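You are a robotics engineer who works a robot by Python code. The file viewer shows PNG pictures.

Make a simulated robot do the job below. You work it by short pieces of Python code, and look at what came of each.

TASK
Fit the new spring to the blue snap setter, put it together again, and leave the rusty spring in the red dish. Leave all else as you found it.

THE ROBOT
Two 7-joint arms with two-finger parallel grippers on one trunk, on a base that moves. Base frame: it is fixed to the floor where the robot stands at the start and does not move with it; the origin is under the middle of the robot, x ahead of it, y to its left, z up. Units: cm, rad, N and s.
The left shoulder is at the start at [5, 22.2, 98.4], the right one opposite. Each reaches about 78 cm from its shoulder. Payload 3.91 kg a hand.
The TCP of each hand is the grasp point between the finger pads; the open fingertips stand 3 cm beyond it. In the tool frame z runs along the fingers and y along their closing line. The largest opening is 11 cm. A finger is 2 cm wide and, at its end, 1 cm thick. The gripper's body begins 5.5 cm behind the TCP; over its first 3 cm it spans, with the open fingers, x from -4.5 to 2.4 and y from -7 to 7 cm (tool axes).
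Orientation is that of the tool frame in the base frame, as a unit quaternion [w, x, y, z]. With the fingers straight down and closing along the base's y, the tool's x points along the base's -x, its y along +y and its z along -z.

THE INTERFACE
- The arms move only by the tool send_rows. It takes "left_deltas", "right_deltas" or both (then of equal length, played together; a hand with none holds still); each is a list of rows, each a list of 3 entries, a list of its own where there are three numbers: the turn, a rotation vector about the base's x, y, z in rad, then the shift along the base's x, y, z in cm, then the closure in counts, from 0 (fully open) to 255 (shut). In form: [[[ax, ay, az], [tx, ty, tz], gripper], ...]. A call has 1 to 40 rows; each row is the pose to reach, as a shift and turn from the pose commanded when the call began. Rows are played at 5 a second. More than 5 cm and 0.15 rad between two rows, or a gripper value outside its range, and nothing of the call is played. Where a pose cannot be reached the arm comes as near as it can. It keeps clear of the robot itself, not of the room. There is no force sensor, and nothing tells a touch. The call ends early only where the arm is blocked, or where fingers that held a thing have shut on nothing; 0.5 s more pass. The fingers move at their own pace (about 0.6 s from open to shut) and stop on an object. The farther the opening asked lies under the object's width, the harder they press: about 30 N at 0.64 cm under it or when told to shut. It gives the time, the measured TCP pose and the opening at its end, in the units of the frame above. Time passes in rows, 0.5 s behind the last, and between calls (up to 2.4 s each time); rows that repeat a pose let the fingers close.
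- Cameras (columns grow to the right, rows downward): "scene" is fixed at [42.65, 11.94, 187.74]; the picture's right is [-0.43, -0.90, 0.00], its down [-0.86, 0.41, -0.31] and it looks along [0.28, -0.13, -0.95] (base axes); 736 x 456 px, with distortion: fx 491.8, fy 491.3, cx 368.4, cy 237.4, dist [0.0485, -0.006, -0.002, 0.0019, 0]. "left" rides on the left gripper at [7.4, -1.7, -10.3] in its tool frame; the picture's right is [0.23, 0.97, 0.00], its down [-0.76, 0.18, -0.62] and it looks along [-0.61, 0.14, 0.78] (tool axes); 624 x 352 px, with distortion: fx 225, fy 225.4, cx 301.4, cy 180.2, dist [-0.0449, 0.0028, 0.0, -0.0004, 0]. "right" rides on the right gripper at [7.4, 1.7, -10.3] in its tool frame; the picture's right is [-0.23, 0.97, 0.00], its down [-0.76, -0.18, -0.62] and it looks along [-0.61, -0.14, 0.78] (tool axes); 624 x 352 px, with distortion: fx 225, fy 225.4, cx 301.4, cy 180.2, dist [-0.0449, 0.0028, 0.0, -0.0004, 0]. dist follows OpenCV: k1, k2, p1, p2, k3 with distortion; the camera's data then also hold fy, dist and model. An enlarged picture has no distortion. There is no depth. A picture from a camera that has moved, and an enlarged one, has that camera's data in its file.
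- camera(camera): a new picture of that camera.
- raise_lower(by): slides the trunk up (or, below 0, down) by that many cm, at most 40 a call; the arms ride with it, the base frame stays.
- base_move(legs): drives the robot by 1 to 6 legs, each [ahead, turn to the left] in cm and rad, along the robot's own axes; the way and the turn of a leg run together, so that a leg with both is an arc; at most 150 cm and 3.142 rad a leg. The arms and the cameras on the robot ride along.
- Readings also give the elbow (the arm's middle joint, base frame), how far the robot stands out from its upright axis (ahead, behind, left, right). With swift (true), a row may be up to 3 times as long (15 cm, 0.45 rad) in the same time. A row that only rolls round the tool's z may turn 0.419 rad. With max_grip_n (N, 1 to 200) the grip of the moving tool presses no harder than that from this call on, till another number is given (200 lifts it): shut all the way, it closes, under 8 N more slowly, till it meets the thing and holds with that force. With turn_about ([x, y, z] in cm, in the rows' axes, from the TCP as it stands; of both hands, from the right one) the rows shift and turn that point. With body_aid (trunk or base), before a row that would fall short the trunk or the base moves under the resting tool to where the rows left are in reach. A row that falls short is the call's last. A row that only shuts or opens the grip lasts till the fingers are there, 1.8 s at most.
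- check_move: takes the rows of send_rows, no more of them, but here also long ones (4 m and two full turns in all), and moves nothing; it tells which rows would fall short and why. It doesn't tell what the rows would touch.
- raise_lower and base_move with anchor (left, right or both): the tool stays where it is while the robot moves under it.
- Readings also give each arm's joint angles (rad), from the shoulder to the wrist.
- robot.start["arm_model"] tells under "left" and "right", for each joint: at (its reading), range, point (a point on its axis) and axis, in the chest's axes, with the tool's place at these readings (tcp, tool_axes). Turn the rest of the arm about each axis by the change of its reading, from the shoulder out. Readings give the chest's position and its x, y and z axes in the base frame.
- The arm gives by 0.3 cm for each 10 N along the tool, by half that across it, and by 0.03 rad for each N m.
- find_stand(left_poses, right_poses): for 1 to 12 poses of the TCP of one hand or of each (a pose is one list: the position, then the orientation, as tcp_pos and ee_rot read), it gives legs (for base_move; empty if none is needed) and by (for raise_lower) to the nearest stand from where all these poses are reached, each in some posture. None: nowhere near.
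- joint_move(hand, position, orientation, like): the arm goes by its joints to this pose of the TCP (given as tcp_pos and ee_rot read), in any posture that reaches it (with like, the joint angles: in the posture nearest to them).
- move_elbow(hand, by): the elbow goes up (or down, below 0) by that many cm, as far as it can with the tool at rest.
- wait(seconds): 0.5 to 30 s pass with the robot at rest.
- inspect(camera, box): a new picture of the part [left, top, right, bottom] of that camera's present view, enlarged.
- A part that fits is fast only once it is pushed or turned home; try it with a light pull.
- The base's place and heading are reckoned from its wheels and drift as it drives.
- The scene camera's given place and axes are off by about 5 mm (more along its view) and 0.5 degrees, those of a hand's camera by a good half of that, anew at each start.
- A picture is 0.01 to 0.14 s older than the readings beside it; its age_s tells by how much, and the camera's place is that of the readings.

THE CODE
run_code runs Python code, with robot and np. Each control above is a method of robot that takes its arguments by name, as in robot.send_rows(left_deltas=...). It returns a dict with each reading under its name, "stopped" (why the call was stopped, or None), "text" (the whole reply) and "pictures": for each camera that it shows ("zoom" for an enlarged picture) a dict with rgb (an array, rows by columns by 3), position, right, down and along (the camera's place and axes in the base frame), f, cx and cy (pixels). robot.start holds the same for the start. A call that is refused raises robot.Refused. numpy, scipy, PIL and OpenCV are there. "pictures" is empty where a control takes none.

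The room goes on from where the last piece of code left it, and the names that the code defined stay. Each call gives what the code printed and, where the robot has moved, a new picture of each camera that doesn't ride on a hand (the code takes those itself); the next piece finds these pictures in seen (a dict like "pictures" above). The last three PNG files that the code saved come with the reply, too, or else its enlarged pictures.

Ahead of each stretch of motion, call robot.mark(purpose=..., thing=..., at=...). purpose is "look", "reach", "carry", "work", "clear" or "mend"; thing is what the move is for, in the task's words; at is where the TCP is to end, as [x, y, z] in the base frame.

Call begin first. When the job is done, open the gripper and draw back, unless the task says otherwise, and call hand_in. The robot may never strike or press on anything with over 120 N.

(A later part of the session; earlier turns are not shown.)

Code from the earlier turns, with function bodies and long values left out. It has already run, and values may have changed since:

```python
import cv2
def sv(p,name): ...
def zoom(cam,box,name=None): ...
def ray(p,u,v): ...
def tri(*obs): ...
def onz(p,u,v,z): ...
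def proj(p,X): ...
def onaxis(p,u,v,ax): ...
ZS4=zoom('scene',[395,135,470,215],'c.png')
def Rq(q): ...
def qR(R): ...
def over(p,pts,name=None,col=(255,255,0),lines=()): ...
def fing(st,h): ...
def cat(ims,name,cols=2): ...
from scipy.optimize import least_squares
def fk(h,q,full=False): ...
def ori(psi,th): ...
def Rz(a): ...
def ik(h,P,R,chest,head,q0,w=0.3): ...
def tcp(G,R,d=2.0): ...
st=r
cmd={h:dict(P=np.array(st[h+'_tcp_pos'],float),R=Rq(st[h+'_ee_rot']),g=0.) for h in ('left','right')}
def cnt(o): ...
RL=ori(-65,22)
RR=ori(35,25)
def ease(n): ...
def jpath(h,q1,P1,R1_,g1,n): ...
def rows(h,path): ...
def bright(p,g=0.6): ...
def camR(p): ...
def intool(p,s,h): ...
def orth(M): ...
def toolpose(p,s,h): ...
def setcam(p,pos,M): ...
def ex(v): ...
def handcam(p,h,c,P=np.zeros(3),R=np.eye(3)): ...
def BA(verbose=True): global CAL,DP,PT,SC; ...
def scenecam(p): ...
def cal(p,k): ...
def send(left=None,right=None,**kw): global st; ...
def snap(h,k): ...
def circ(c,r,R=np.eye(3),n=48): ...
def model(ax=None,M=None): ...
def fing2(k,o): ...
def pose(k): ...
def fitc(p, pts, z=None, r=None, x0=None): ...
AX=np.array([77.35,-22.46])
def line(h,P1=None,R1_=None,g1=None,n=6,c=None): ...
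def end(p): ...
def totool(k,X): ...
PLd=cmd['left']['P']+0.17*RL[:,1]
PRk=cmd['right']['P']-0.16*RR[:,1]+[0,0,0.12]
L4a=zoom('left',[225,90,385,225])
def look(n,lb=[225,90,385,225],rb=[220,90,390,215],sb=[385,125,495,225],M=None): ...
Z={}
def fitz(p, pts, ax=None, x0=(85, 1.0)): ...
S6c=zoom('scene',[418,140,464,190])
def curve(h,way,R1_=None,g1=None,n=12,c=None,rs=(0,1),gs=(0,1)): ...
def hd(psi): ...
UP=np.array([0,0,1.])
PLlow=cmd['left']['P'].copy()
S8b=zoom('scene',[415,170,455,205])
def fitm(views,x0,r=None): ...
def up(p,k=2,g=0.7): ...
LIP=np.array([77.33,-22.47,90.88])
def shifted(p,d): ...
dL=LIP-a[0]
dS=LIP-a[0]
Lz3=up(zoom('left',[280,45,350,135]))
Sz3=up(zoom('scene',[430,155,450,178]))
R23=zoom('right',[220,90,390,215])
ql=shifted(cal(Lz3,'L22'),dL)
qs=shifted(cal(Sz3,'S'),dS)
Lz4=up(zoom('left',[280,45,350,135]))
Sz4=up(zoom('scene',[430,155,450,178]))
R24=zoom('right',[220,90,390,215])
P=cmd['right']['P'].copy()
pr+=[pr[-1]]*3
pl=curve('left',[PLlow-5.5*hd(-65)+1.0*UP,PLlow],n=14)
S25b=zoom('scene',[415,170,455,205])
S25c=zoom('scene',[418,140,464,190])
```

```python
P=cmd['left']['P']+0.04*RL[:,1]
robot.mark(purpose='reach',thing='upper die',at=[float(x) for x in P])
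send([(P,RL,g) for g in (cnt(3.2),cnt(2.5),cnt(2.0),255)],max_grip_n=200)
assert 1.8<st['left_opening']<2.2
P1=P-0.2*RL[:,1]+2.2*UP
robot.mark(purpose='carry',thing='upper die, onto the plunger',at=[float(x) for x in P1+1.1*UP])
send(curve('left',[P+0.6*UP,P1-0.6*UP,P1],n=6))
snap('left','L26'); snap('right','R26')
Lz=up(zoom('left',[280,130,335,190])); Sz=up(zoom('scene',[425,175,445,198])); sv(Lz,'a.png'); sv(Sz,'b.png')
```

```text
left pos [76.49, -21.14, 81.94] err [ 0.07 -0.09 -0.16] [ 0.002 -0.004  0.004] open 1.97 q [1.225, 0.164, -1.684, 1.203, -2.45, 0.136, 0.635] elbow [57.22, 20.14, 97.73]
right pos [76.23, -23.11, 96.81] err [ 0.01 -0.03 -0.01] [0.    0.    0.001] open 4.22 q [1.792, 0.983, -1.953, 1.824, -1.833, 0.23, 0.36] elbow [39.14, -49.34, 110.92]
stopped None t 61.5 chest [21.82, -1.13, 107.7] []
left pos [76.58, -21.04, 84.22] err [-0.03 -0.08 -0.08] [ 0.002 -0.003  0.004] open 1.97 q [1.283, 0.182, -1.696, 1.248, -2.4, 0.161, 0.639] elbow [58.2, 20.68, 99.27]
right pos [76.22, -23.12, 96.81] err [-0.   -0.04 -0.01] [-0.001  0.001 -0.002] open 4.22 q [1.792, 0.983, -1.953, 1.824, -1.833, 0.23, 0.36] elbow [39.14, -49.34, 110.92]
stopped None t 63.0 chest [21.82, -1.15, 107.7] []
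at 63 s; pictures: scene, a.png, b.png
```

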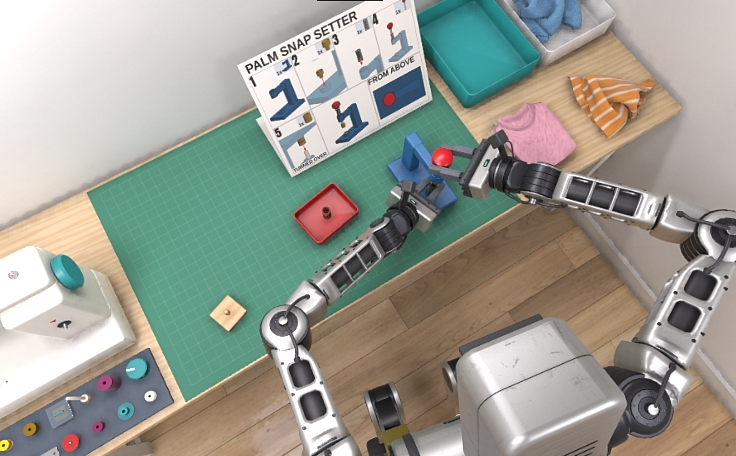

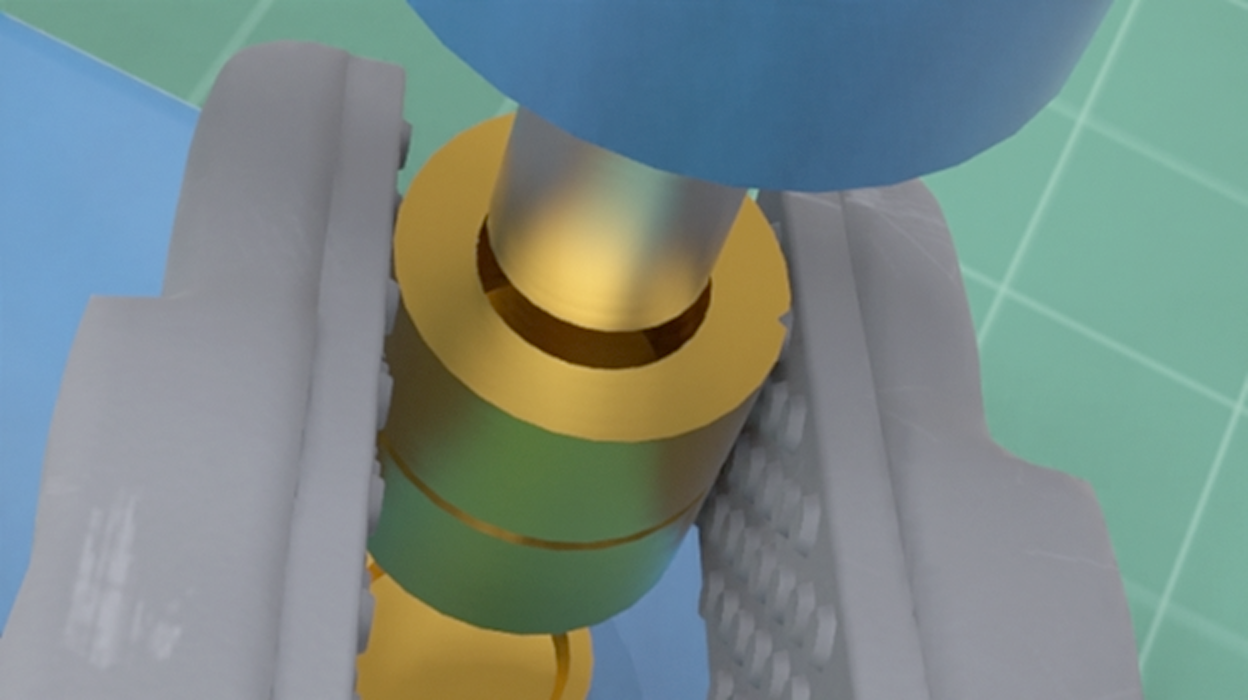

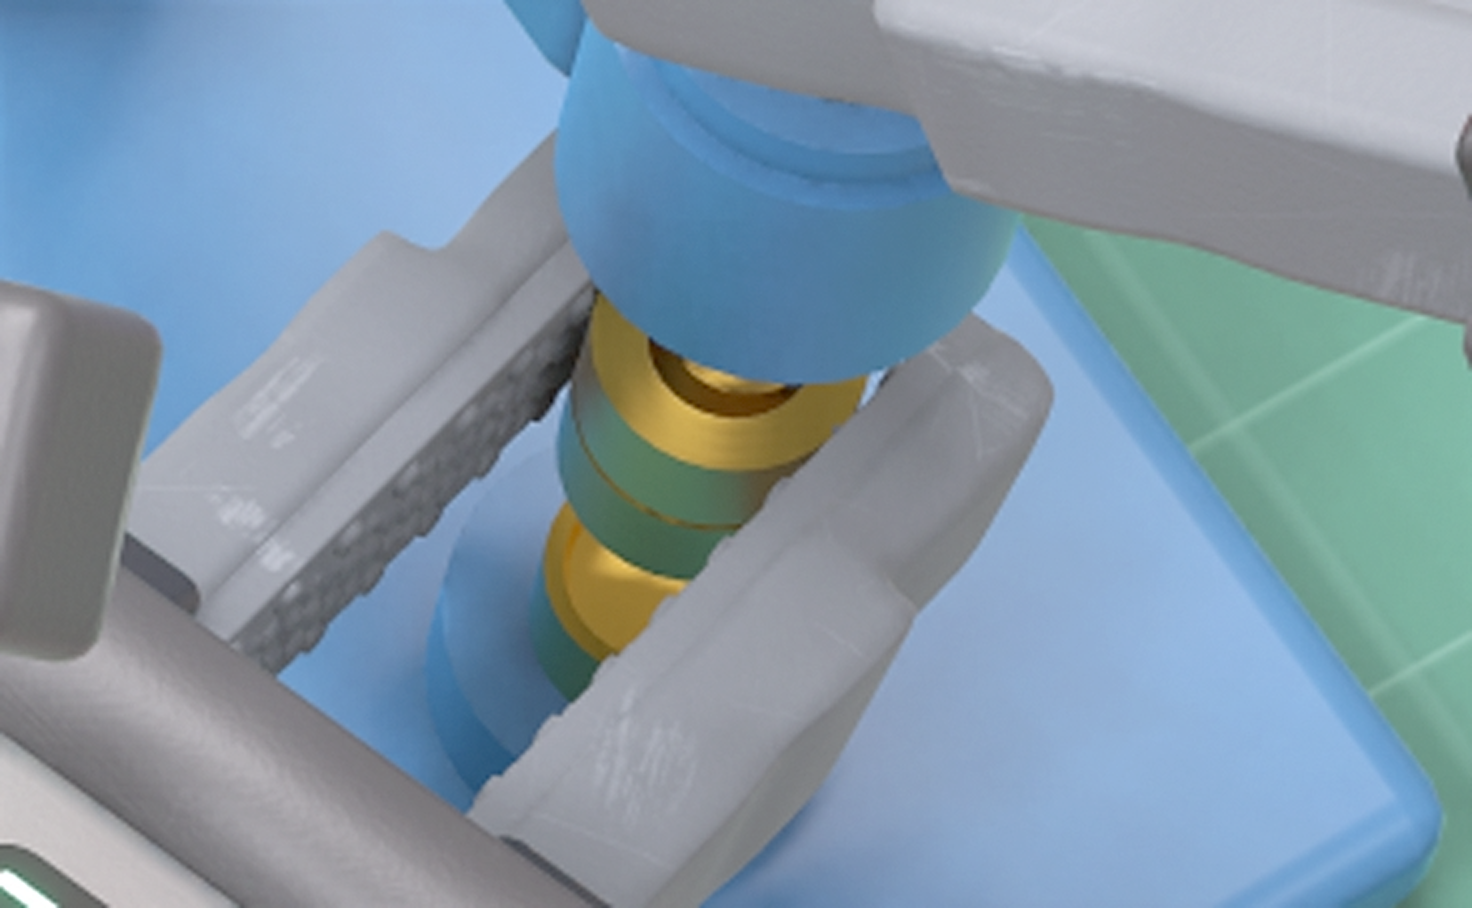

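```python
ql=cal(Lz,'L26'); qs=cal(Sz,'S')
rodL=[(487,228),(497,263),(525,297),(570,323),(618,332),(660,325),(695,303),(710,278)]
borL=[(477,250),(485,292),(515,332),(560,358),(612,368),(660,359),(697,331),(712,292)]
dieL=[(395,245),(415,322),(475,392),(555,432),(640,442),(720,419),(772,368),(790,295),(430,160),(500,117)]
rodS=[(684,366),(705,385),(738,394),(765,392),(783,385)]
borS=[(650,345),(660,380),(688,406),(730,417),(770,409),(799,388)]
dieS=[(591,335),(606,398),(655,450),(735,471),(795,459),(866,385)]
for z0 in (84.75,):
    A=fitc(ql,rodL,z=z0)[0]; As=least_squares(lambda x:[np.linalg.norm(onz(qs,u,v,z0)[:2]-x)-A[2] for u,v in rodS],AX).x
    print(A,As)
    for dz in (0.1,0.2,0.3,0.4):
        B=fitc(ql,borL,z=z0-dz)[0]; B2=fitc(ql,dieL,z=z0-dz)[0]
        Bs=least_squares(lambda x:[np.linalg.norm(onz(qs,u,v,z0-dz)[:2]-x)-B[2] for u,v in borS],AX).x
        print(dz,(B-A).round(3),(B2-A).round(3),(Bs-As).round(3))
```

```text
[ 77.242 -22.524   0.589] [ 77.31187935 -22.4838256 ]
0.1 [-0.055  0.119  0.02 ] [-0.063  0.13   0.433] [-0.076  0.13 ]
0.2 [-0.037  0.042  0.025] [-0.045  0.053  0.442] [-0.038  0.093]
0.3 [-0.019 -0.035  0.031] [-0.027 -0.023  0.452] [0.001 0.055]
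0.4 [-0.002 -0.111  0.037] [-0.01  -0.1    0.462] [0.04  0.017]
at 63 s; pictures: none, as the robot has not moved
```

```python
P=cmd['left']['P']+[0.035,-0.05,0]; P26=P.copy()
robot.mark(purpose='work',thing='upper die, pressed onto the plunger',at=[float(x) for x in P+1.1*UP])
send([(P+dz*UP,RL,255) for dz in (0.0,0.1,0.25,0.4,0.55)])
snap('left','L27'); snap('right','R27')
Lz2=up(zoom('left',[280,130,335,190])); Sz2=up(zoom('scene',[425,175,445,198])); sv(Lz2,'a.png'); sv(Sz2,'b.png')
```

```text
left pos [76.63, -21.03, 84.73] err [-0.01 -0.02 -0.12] [ 0.004 -0.002  0.002] open 1.97 q [1.292, 0.183, -1.693, 1.257, -2.396, 0.173, 0.639] elbow [58.01, 20.44, 99.36]
right pos [76.23, -23.13, 96.81] err [ 0.01 -0.05 -0.01] [ 0.002  0.002 -0.002] open 4.22 q [1.794, 0.983, -1.953, 1.824, -1.827, 0.232, 0.358] elbow [39.14, -49.34, 110.92]
stopped None t 64.3 chest [21.84, -1.15, 107.7] []
at 64 s; pictures: scene, a.png, b.png
```

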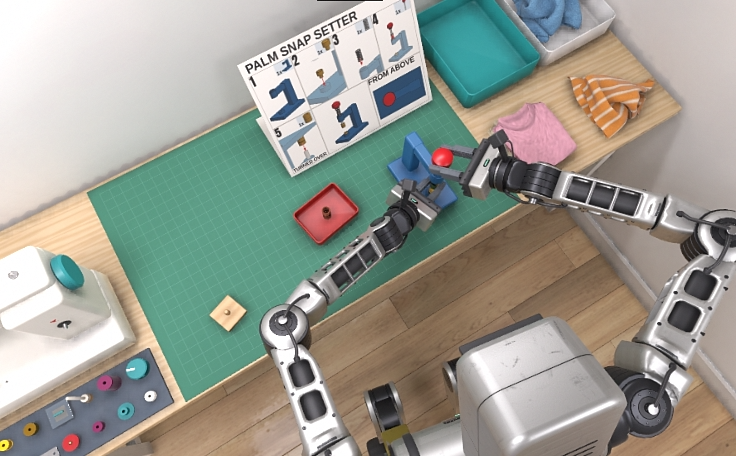

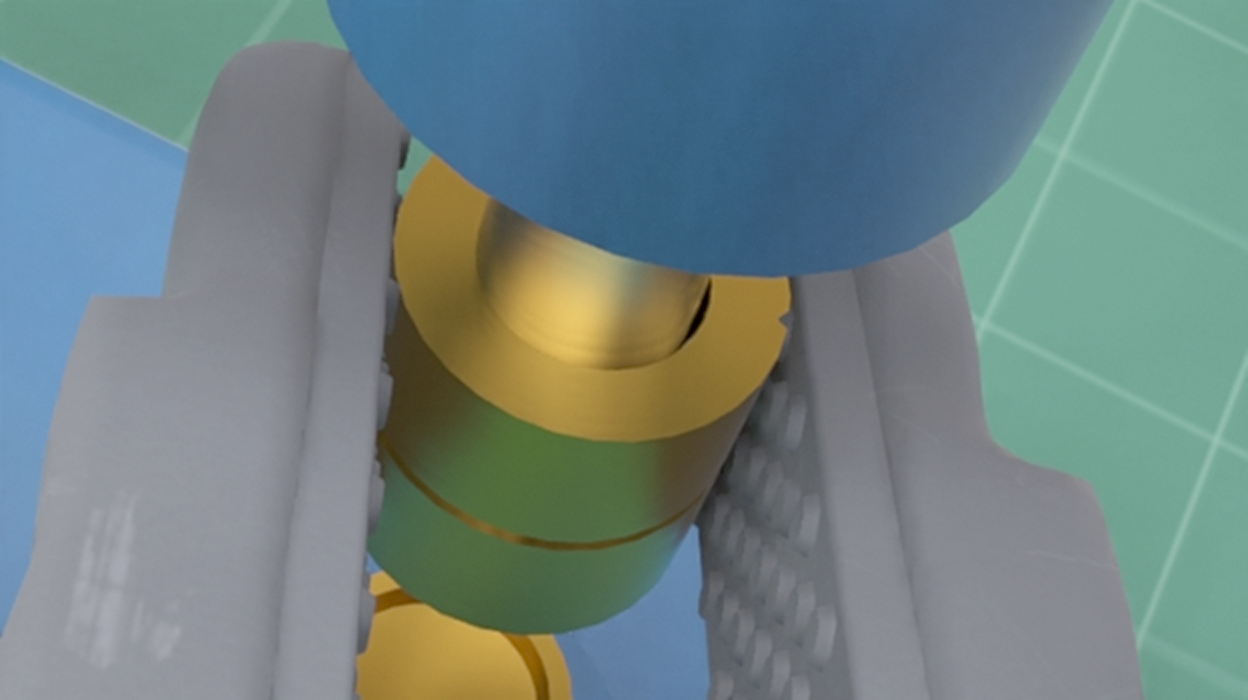

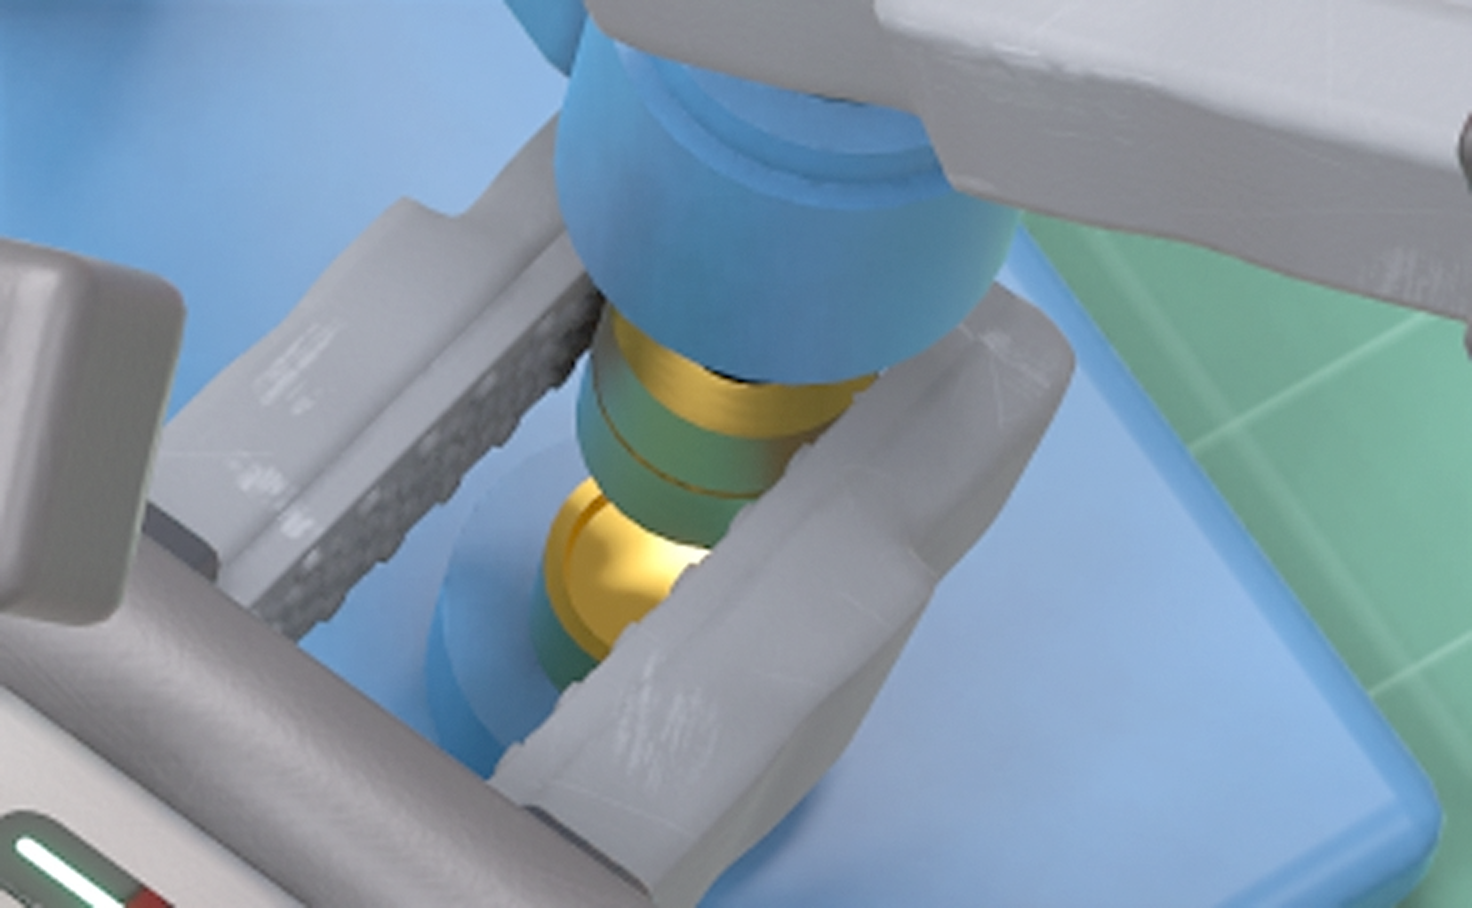

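```python
P=cmd['left']['P'].copy(); print(P,PLd); P[2]=85.8
R27=zoom('right',[220,90,390,215])
send(line('left',P,n=6))
snap('left','L28'); snap('right','R28')
Lz3=up(zoom('left',[280,130,335,190])); Sz3=up(zoom('scene',[425,175,445,198])); sv(Lz3,'a.png'); sv(Sz3,'b.png')
L28=zoom('left',[225,90,385,225]); R28=zoom('right',[220,90,390,215])
cat([over(bright(p,.8),[]) for p in (L28,L4a,R28,R27)],'c.png')
```

```text
[ 76.64061623 -21.01166108  84.85429187] [ 76.46060698 -21.02928     85.37429187]
left pos [76.62, -21.02, 85.34] err [-0.02 -0.01 -0.46] [0.005 0.001 0.004] open 1.97 q [1.311, 0.188, -1.698, 1.271, -2.375, 0.183, 0.639] elbow [58.23, 20.38, 99.62]
right pos [76.32, -23.2, 96.91] err [ 0.1  -0.12  0.09] [ 0.004  0.003 -0.001] open 4.22 q [1.798, 0.984, -1.953, 1.826, -1.819, 0.232, 0.353] elbow [39.37, -49.32, 110.86]
stopped None t 65.7 chest [21.87, -1.18, 107.69] []
at 66 s; pictures: scene, a.png, b.png, c.png
```

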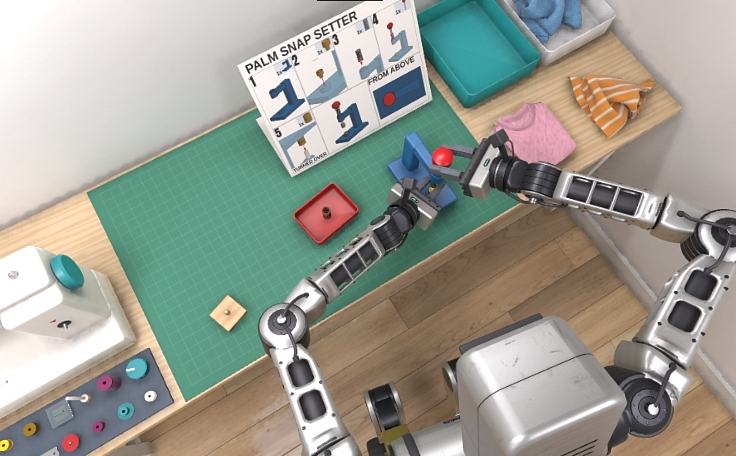

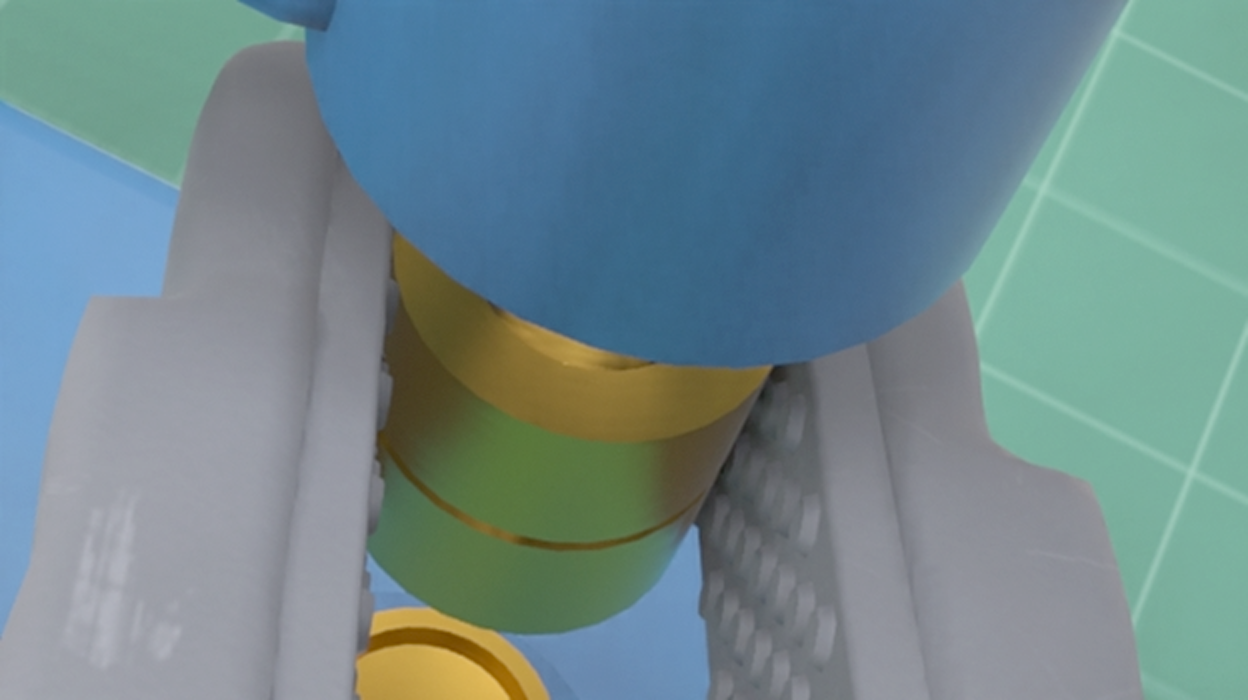

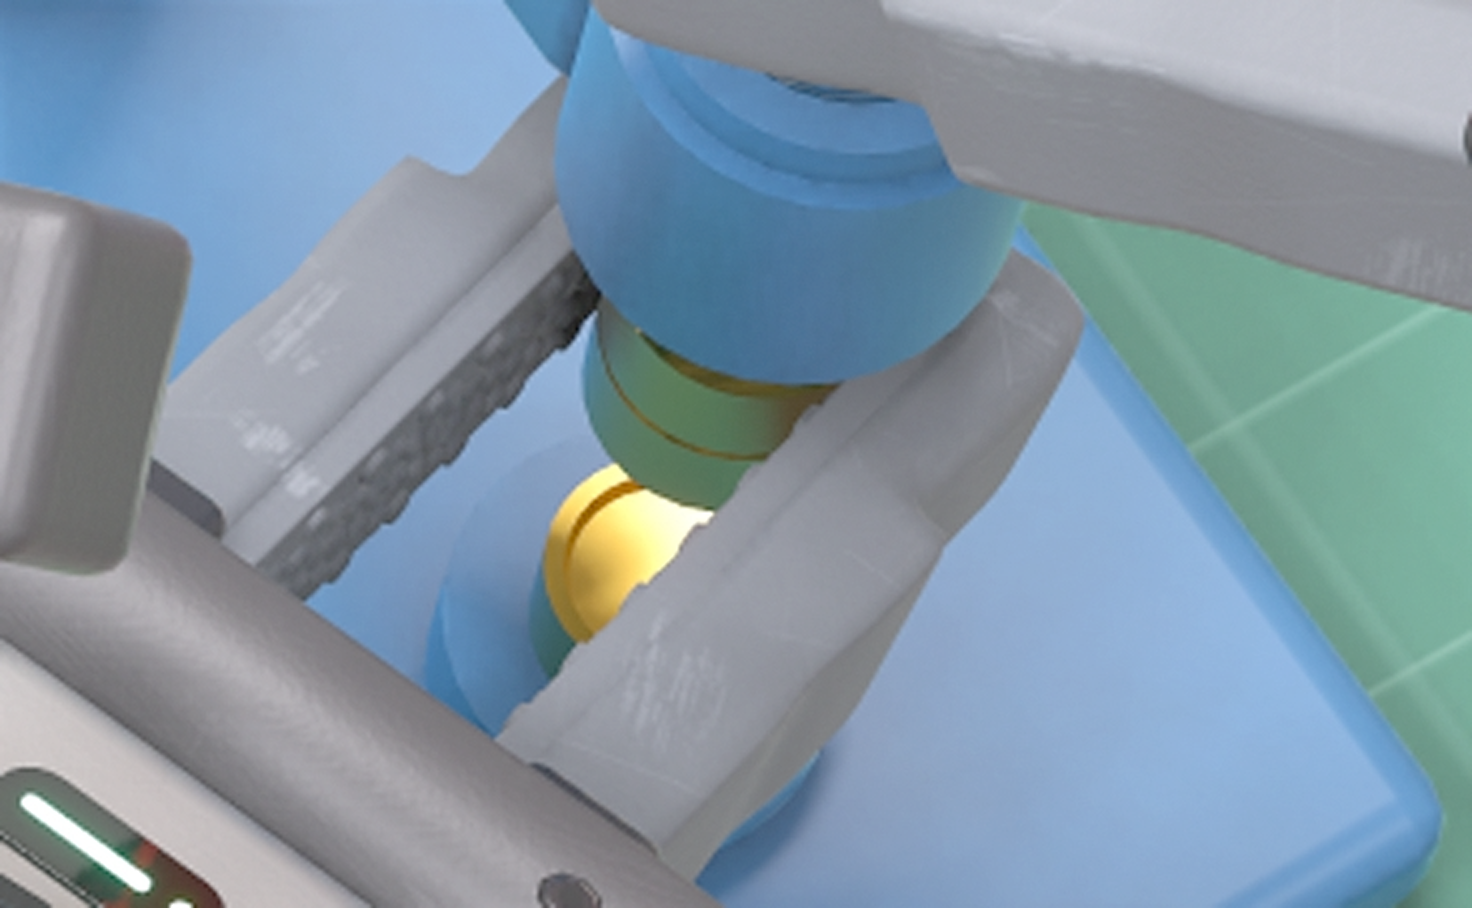

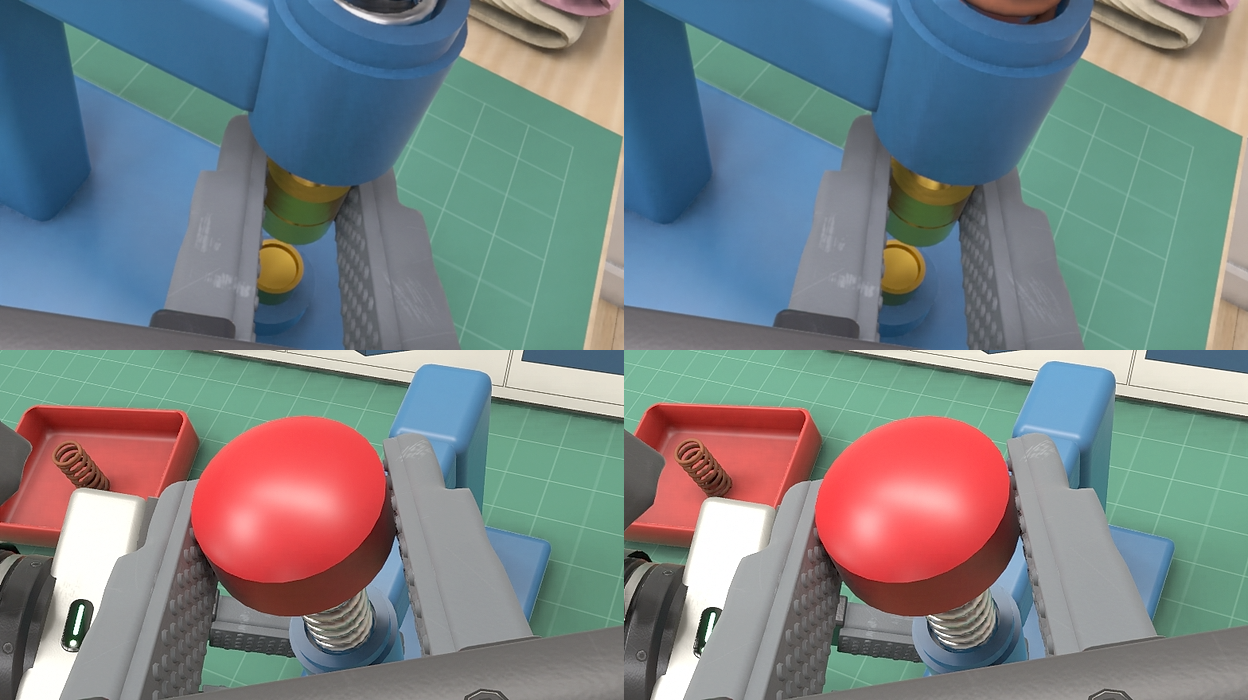

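```python
P=cmd['left']['P'].copy(); P[2]=86.1
send(line('left',P,n=3))
Lz4=up(zoom('left',[280,130,335,190])); Sz4=up(zoom('scene',[425,175,445,198])); sv(Lz4,'a.png'); sv(Sz4,'b.png')
def shift(a,b,box,m=60):
    x0,y0,x1,y1=box; A=cv2.cvtColor(a['rgb'],cv2.COLOR_RGB2GRAY); B=cv2.copyMakeBorder(cv2.cvtColor(b['rgb'],cv2.COLOR_RGB2GRAY),m,m,m,m,cv2.BORDER_REPLICATE)
    r=cv2.matchTemplate(B[y0:y1+2*m,x0:x1+2*m],A[y0:y1,x0:x1],cv2.TM_CCOEFF_NORMED); _,v,_,l=cv2.minMaxLoc(r); return (l[0]-m,l[1]-m,round(v,2))
for nm,s in (('27',Sz2),('28',Sz3),('29',Sz4)):
    print(nm,'right finger',shift(Sz,s,(960,35,1130,100)),'left finger',shift(Sz,s,(200,400,330,570),m=120))
```

```text
left pos [76.67, -21.11, 85.58] err [ 0.03 -0.1  -0.52] [0.007 0.001 0.005] open 1.97 q [1.318, 0.19, -1.7, 1.276, -2.367, 0.187, 0.637] elbow [58.11, 20.68, 100.18]
right pos [76.21, -23.29, 97.12] err [-0.01 -0.21  0.3 ] [ 0.007  0.001 -0.002] open 4.22 q [1.801, 0.986, -1.953, 1.826, -1.813, 0.23, 0.351] elbow [38.88, -49.4, 110.99]
stopped None t 66.6 chest [21.87, -1.19, 107.7] []
27 right finger (1, -3, 1.0) left finger (20, -33, 0.99)
28 right finger (7, -13, 1.0) left finger (25, -74, 0.99)
29 right finger (12, -26, 1.0) left finger (27, -84, 0.99)
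at 67 s; pictures: scene, a.png, b.png
```

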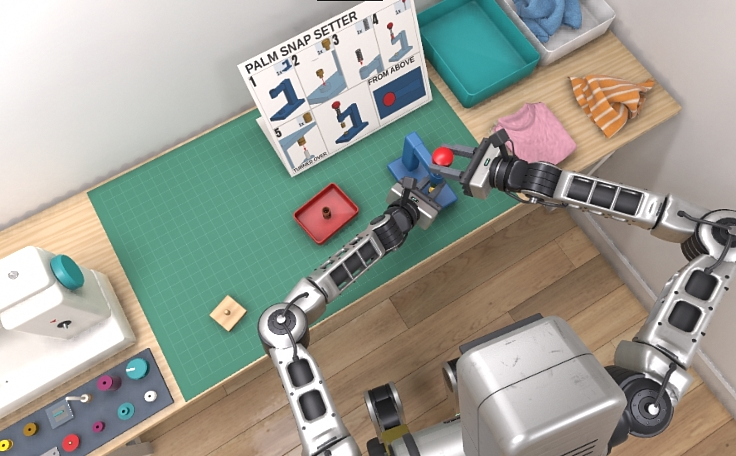

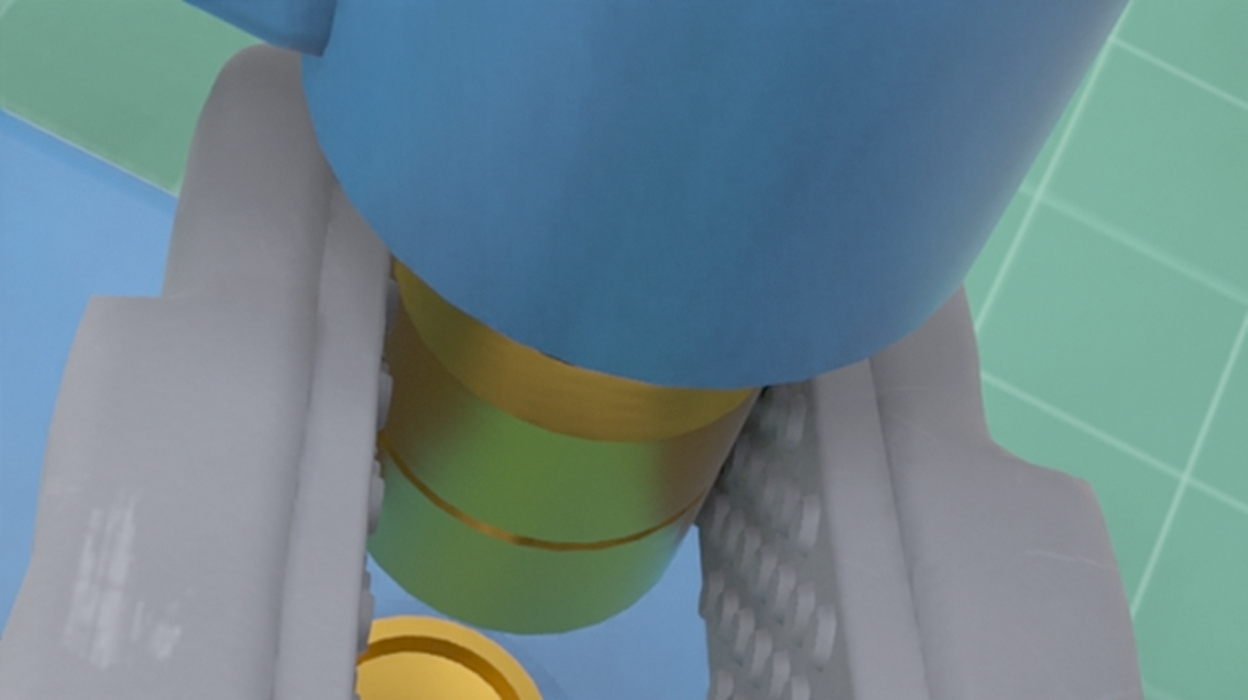

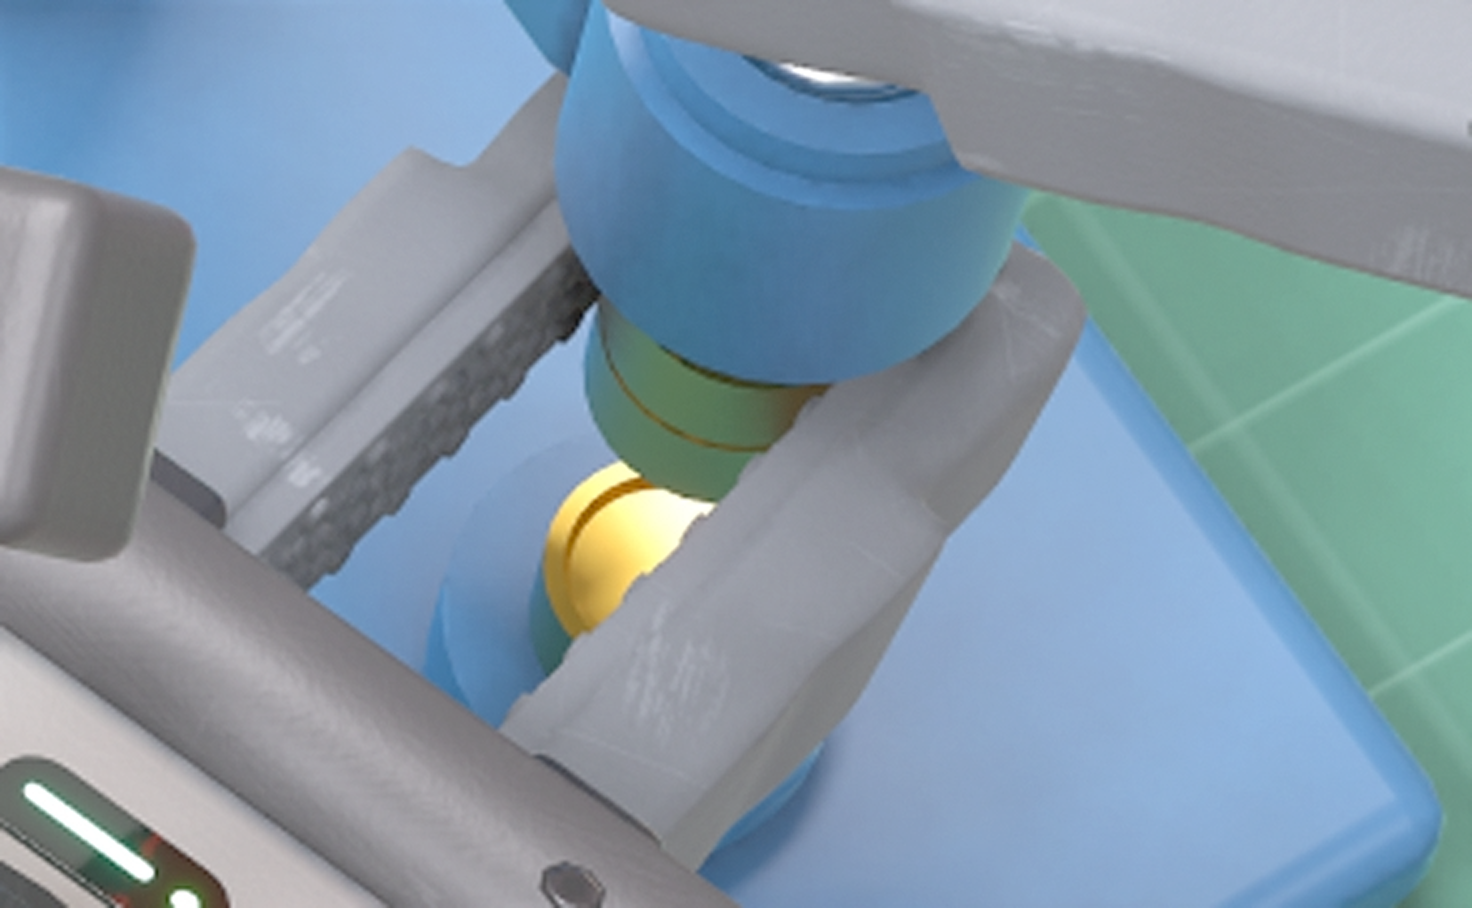

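```python
P=cmd['left']['P'].copy(); P[2]=85.38
robot.mark(purpose='work',thing='upper die, tried with a light pull',at=[float(x) for x in P-0.5*UP])
send(line('left',P,n=3))
Lz5=zoom('left',[280,130,335,190]); Sz5=zoom('scene',[425,175,445,198])
send([(P,RL,255)]+line('left',P-0.5*UP,n=4),max_grip_n=1.5)
Lz6=zoom('left',[280,130,335,190]); Sz6=zoom('scene',[425,175,445,198])
cat([over(bright(p,.7),[]) for p in (Lz5,Lz6)],'a.png'); cat([over(bright(p,.7),[]) for p in (Sz5,Sz6)],'b.png')
```

```text
left pos [76.67, -20.97, 85.51] err [0.03 0.04 0.13] [ 0.001 -0.001  0.008] open 1.97 q [1.306, 0.187, -1.695, 1.265, -2.372, 0.176, 0.632] elbow [58.02, 20.71, 99.7]
right pos [76.15, -23.09, 96.84] err [-0.07 -0.01  0.02] [ 0.002 -0.003 -0.004] open 4.22 q [1.792, 0.986, -1.951, 1.826, -1.833, 0.229, 0.36] elbow [39.03, -49.21, 110.6]
stopped None t 67.5 chest [21.83, -1.15, 107.7] []
left pos [76.82, -21.05, 84.95] err [ 0.18 -0.04  0.07] [-0.001 -0.008  0.004] open 2.08 q [1.293, 0.185, -1.689, 1.257, -2.382, 0.169, 0.621] elbow [58.28, 20.51, 99.5]
right pos [76.16, -22.97, 96.81] err [-0.06  0.11 -0.01] [-0.001  0.001 -0.002] open 4.22 q [1.791, 0.984, -1.951, 1.824, -1.834, 0.229, 0.361] elbow [39.1, -49.23, 110.86]
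stopped None t 68.8 chest [21.79, -1.13, 107.7] []
at 69 s; pictures: scene, a.png, b.png
```

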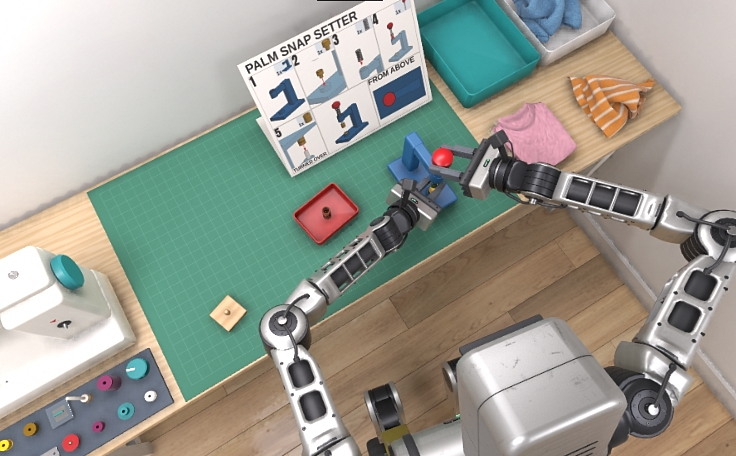

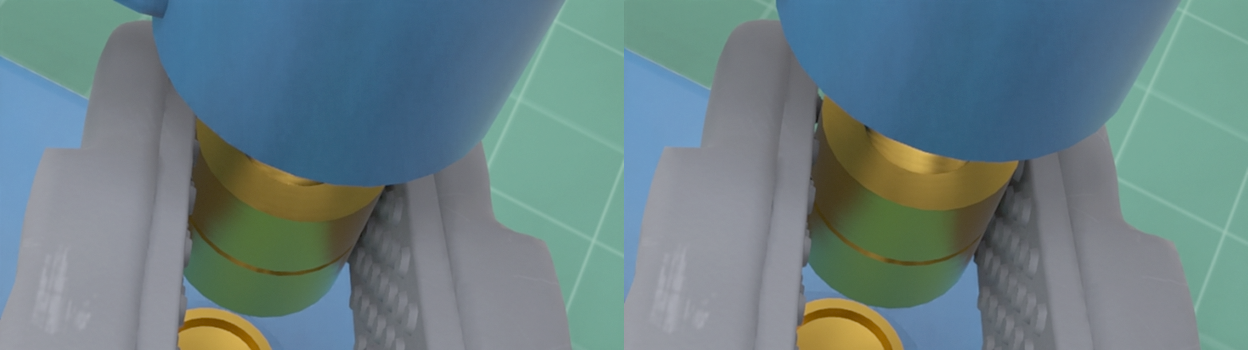

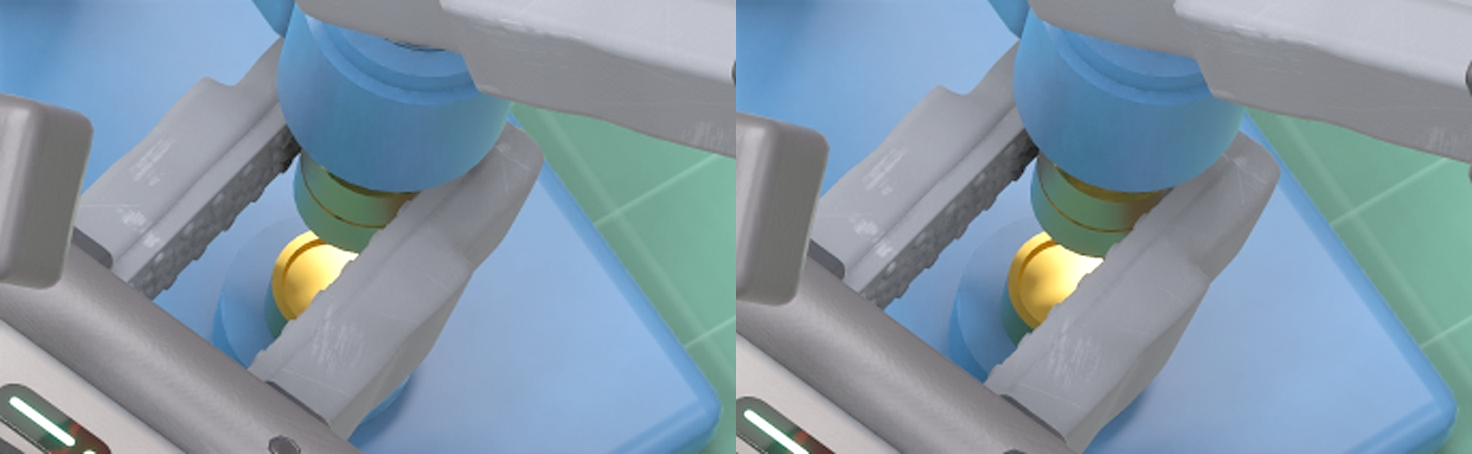

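```python
Pl=cmd['left']['P'].copy(); Pr=cmd['right']['P'].copy()
PLe=Pl-12*RL[:,2]+3*UP; PRe=Pr-13*RR[:,2]+1*UP
pl=[(Pl,RL,cnt(o)) for o in (2.6,3.4,4.0)]; pr=[(Pr,RR,cnt(o)) for o in (4.4,5.3,6.2)]
pl+=curve('left',[Pl-6*RL[:,2],PLe],g1=0,n=10,c=end(pl),gs=(0.45,1.0)); pr+=curve('right',[Pr-6*RR[:,2],PRe],g1=0,n=10,c=end(pr),gs=(0.3,1.0))
robot.mark(purpose='clear',thing='blue snap setter',at=[float(x) for x in PLe])
send(pl,pr,max_grip_n=200)
snap('left','L30'); snap('right','R30')
SE=zoom('scene',[395,135,470,215]); cat([over(SE,[]),over(ZS4,[])],'a.png')
LE=up(zoom('left',[230,5,380,160])); MOD=[(80.12,0.93),(83.4,1.02),(85.48,1.03),(87.28,1.64),(90.8,1.47)]
over(cal(LE,'L30'),[],'b.png',lines=model())
cat([over(zoom('scene',[190,120,480,345]),[]),over(zoom('right',[200,30,400,170]),[])],'c.png')
print('die',shift(ZS4,SE,(358,275,402,300),m=15),'knob',shift(ZS4,SE,(360,70,490,180),m=15),'base',shift(ZS4,SE,(100,130,200,260),m=15))
```

```text
left pos [71.94, -10.94, 92.35] err [ 0.   -0.01 -0.03] [-0.    -0.003  0.   ] open 10.99 q [1.4, 0.6, -1.632, 1.82, -2.393, 0.342, 0.698] elbow [56.25, 32.49, 103.28]
right pos [66.46, -29.86, 103.38] err [-0.11 -0.02  0.06] [0.003 0.002 0.   ] open 10.97 q [1.99, 1.412, -1.892, 2.098, -1.365, 0.487, -0.112] elbow [26.86, -53.49, 109.9]
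stopped None t 72.3 chest [21.95, -1.13, 107.65] []
die (0, 0, 0.77) knob (-1, 2, 0.97) base (0, 0, 1.0)
at 72 s; pictures: scene, a.png, b.png, c.png
```

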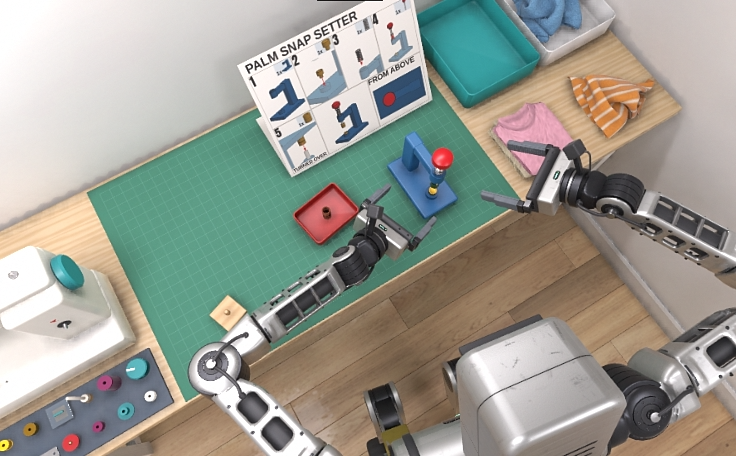

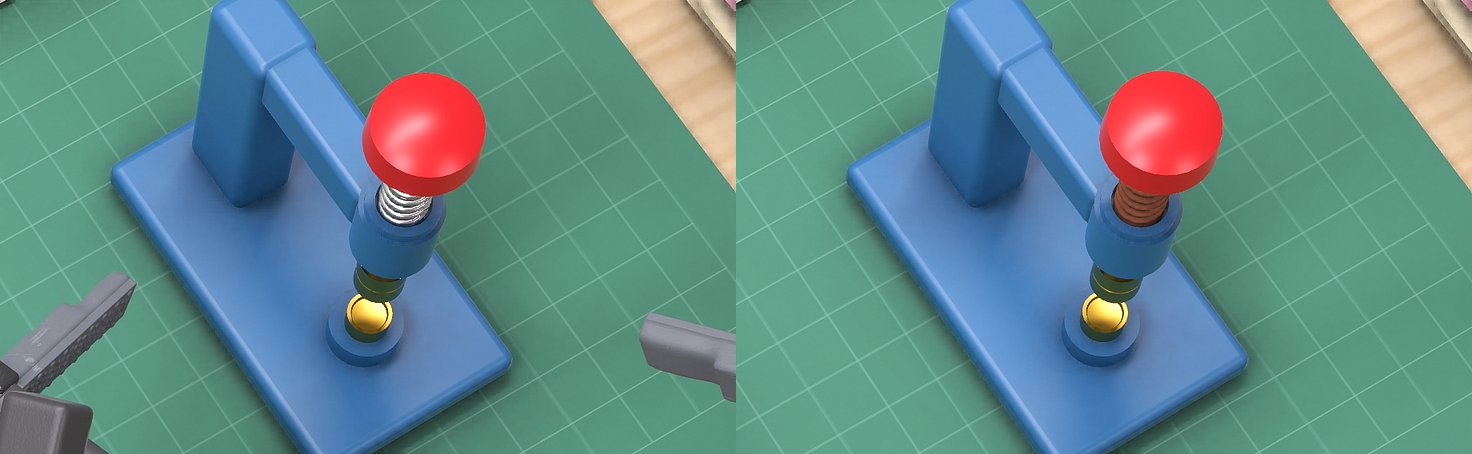

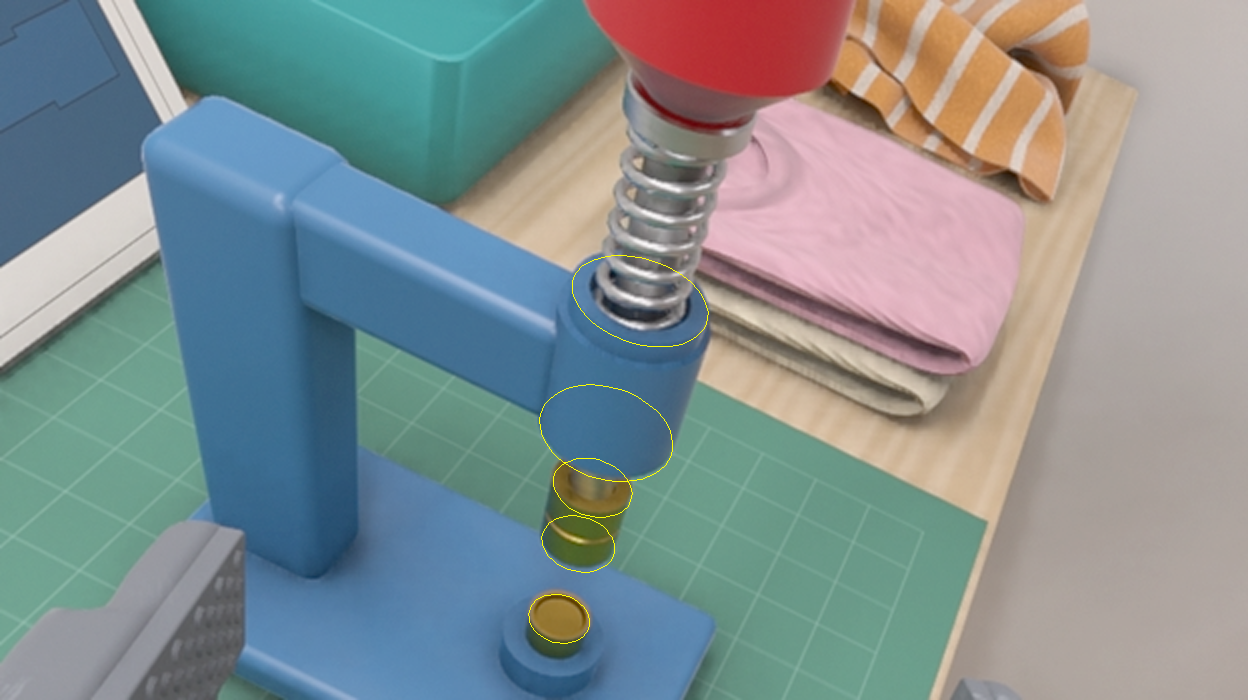

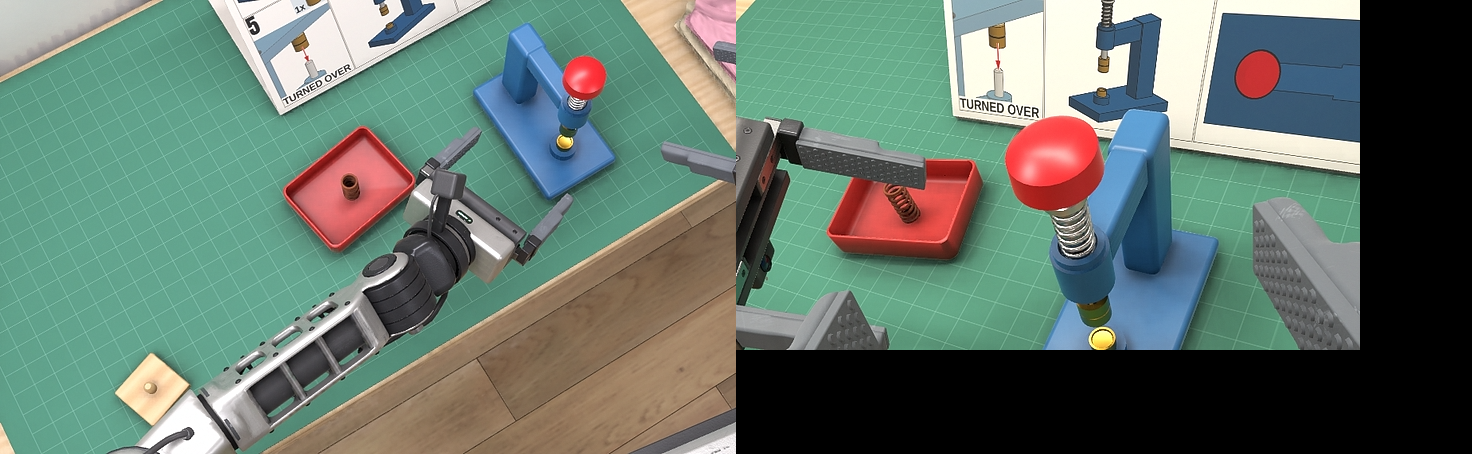

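Request:
hand_in()

```text
Handed in.
```

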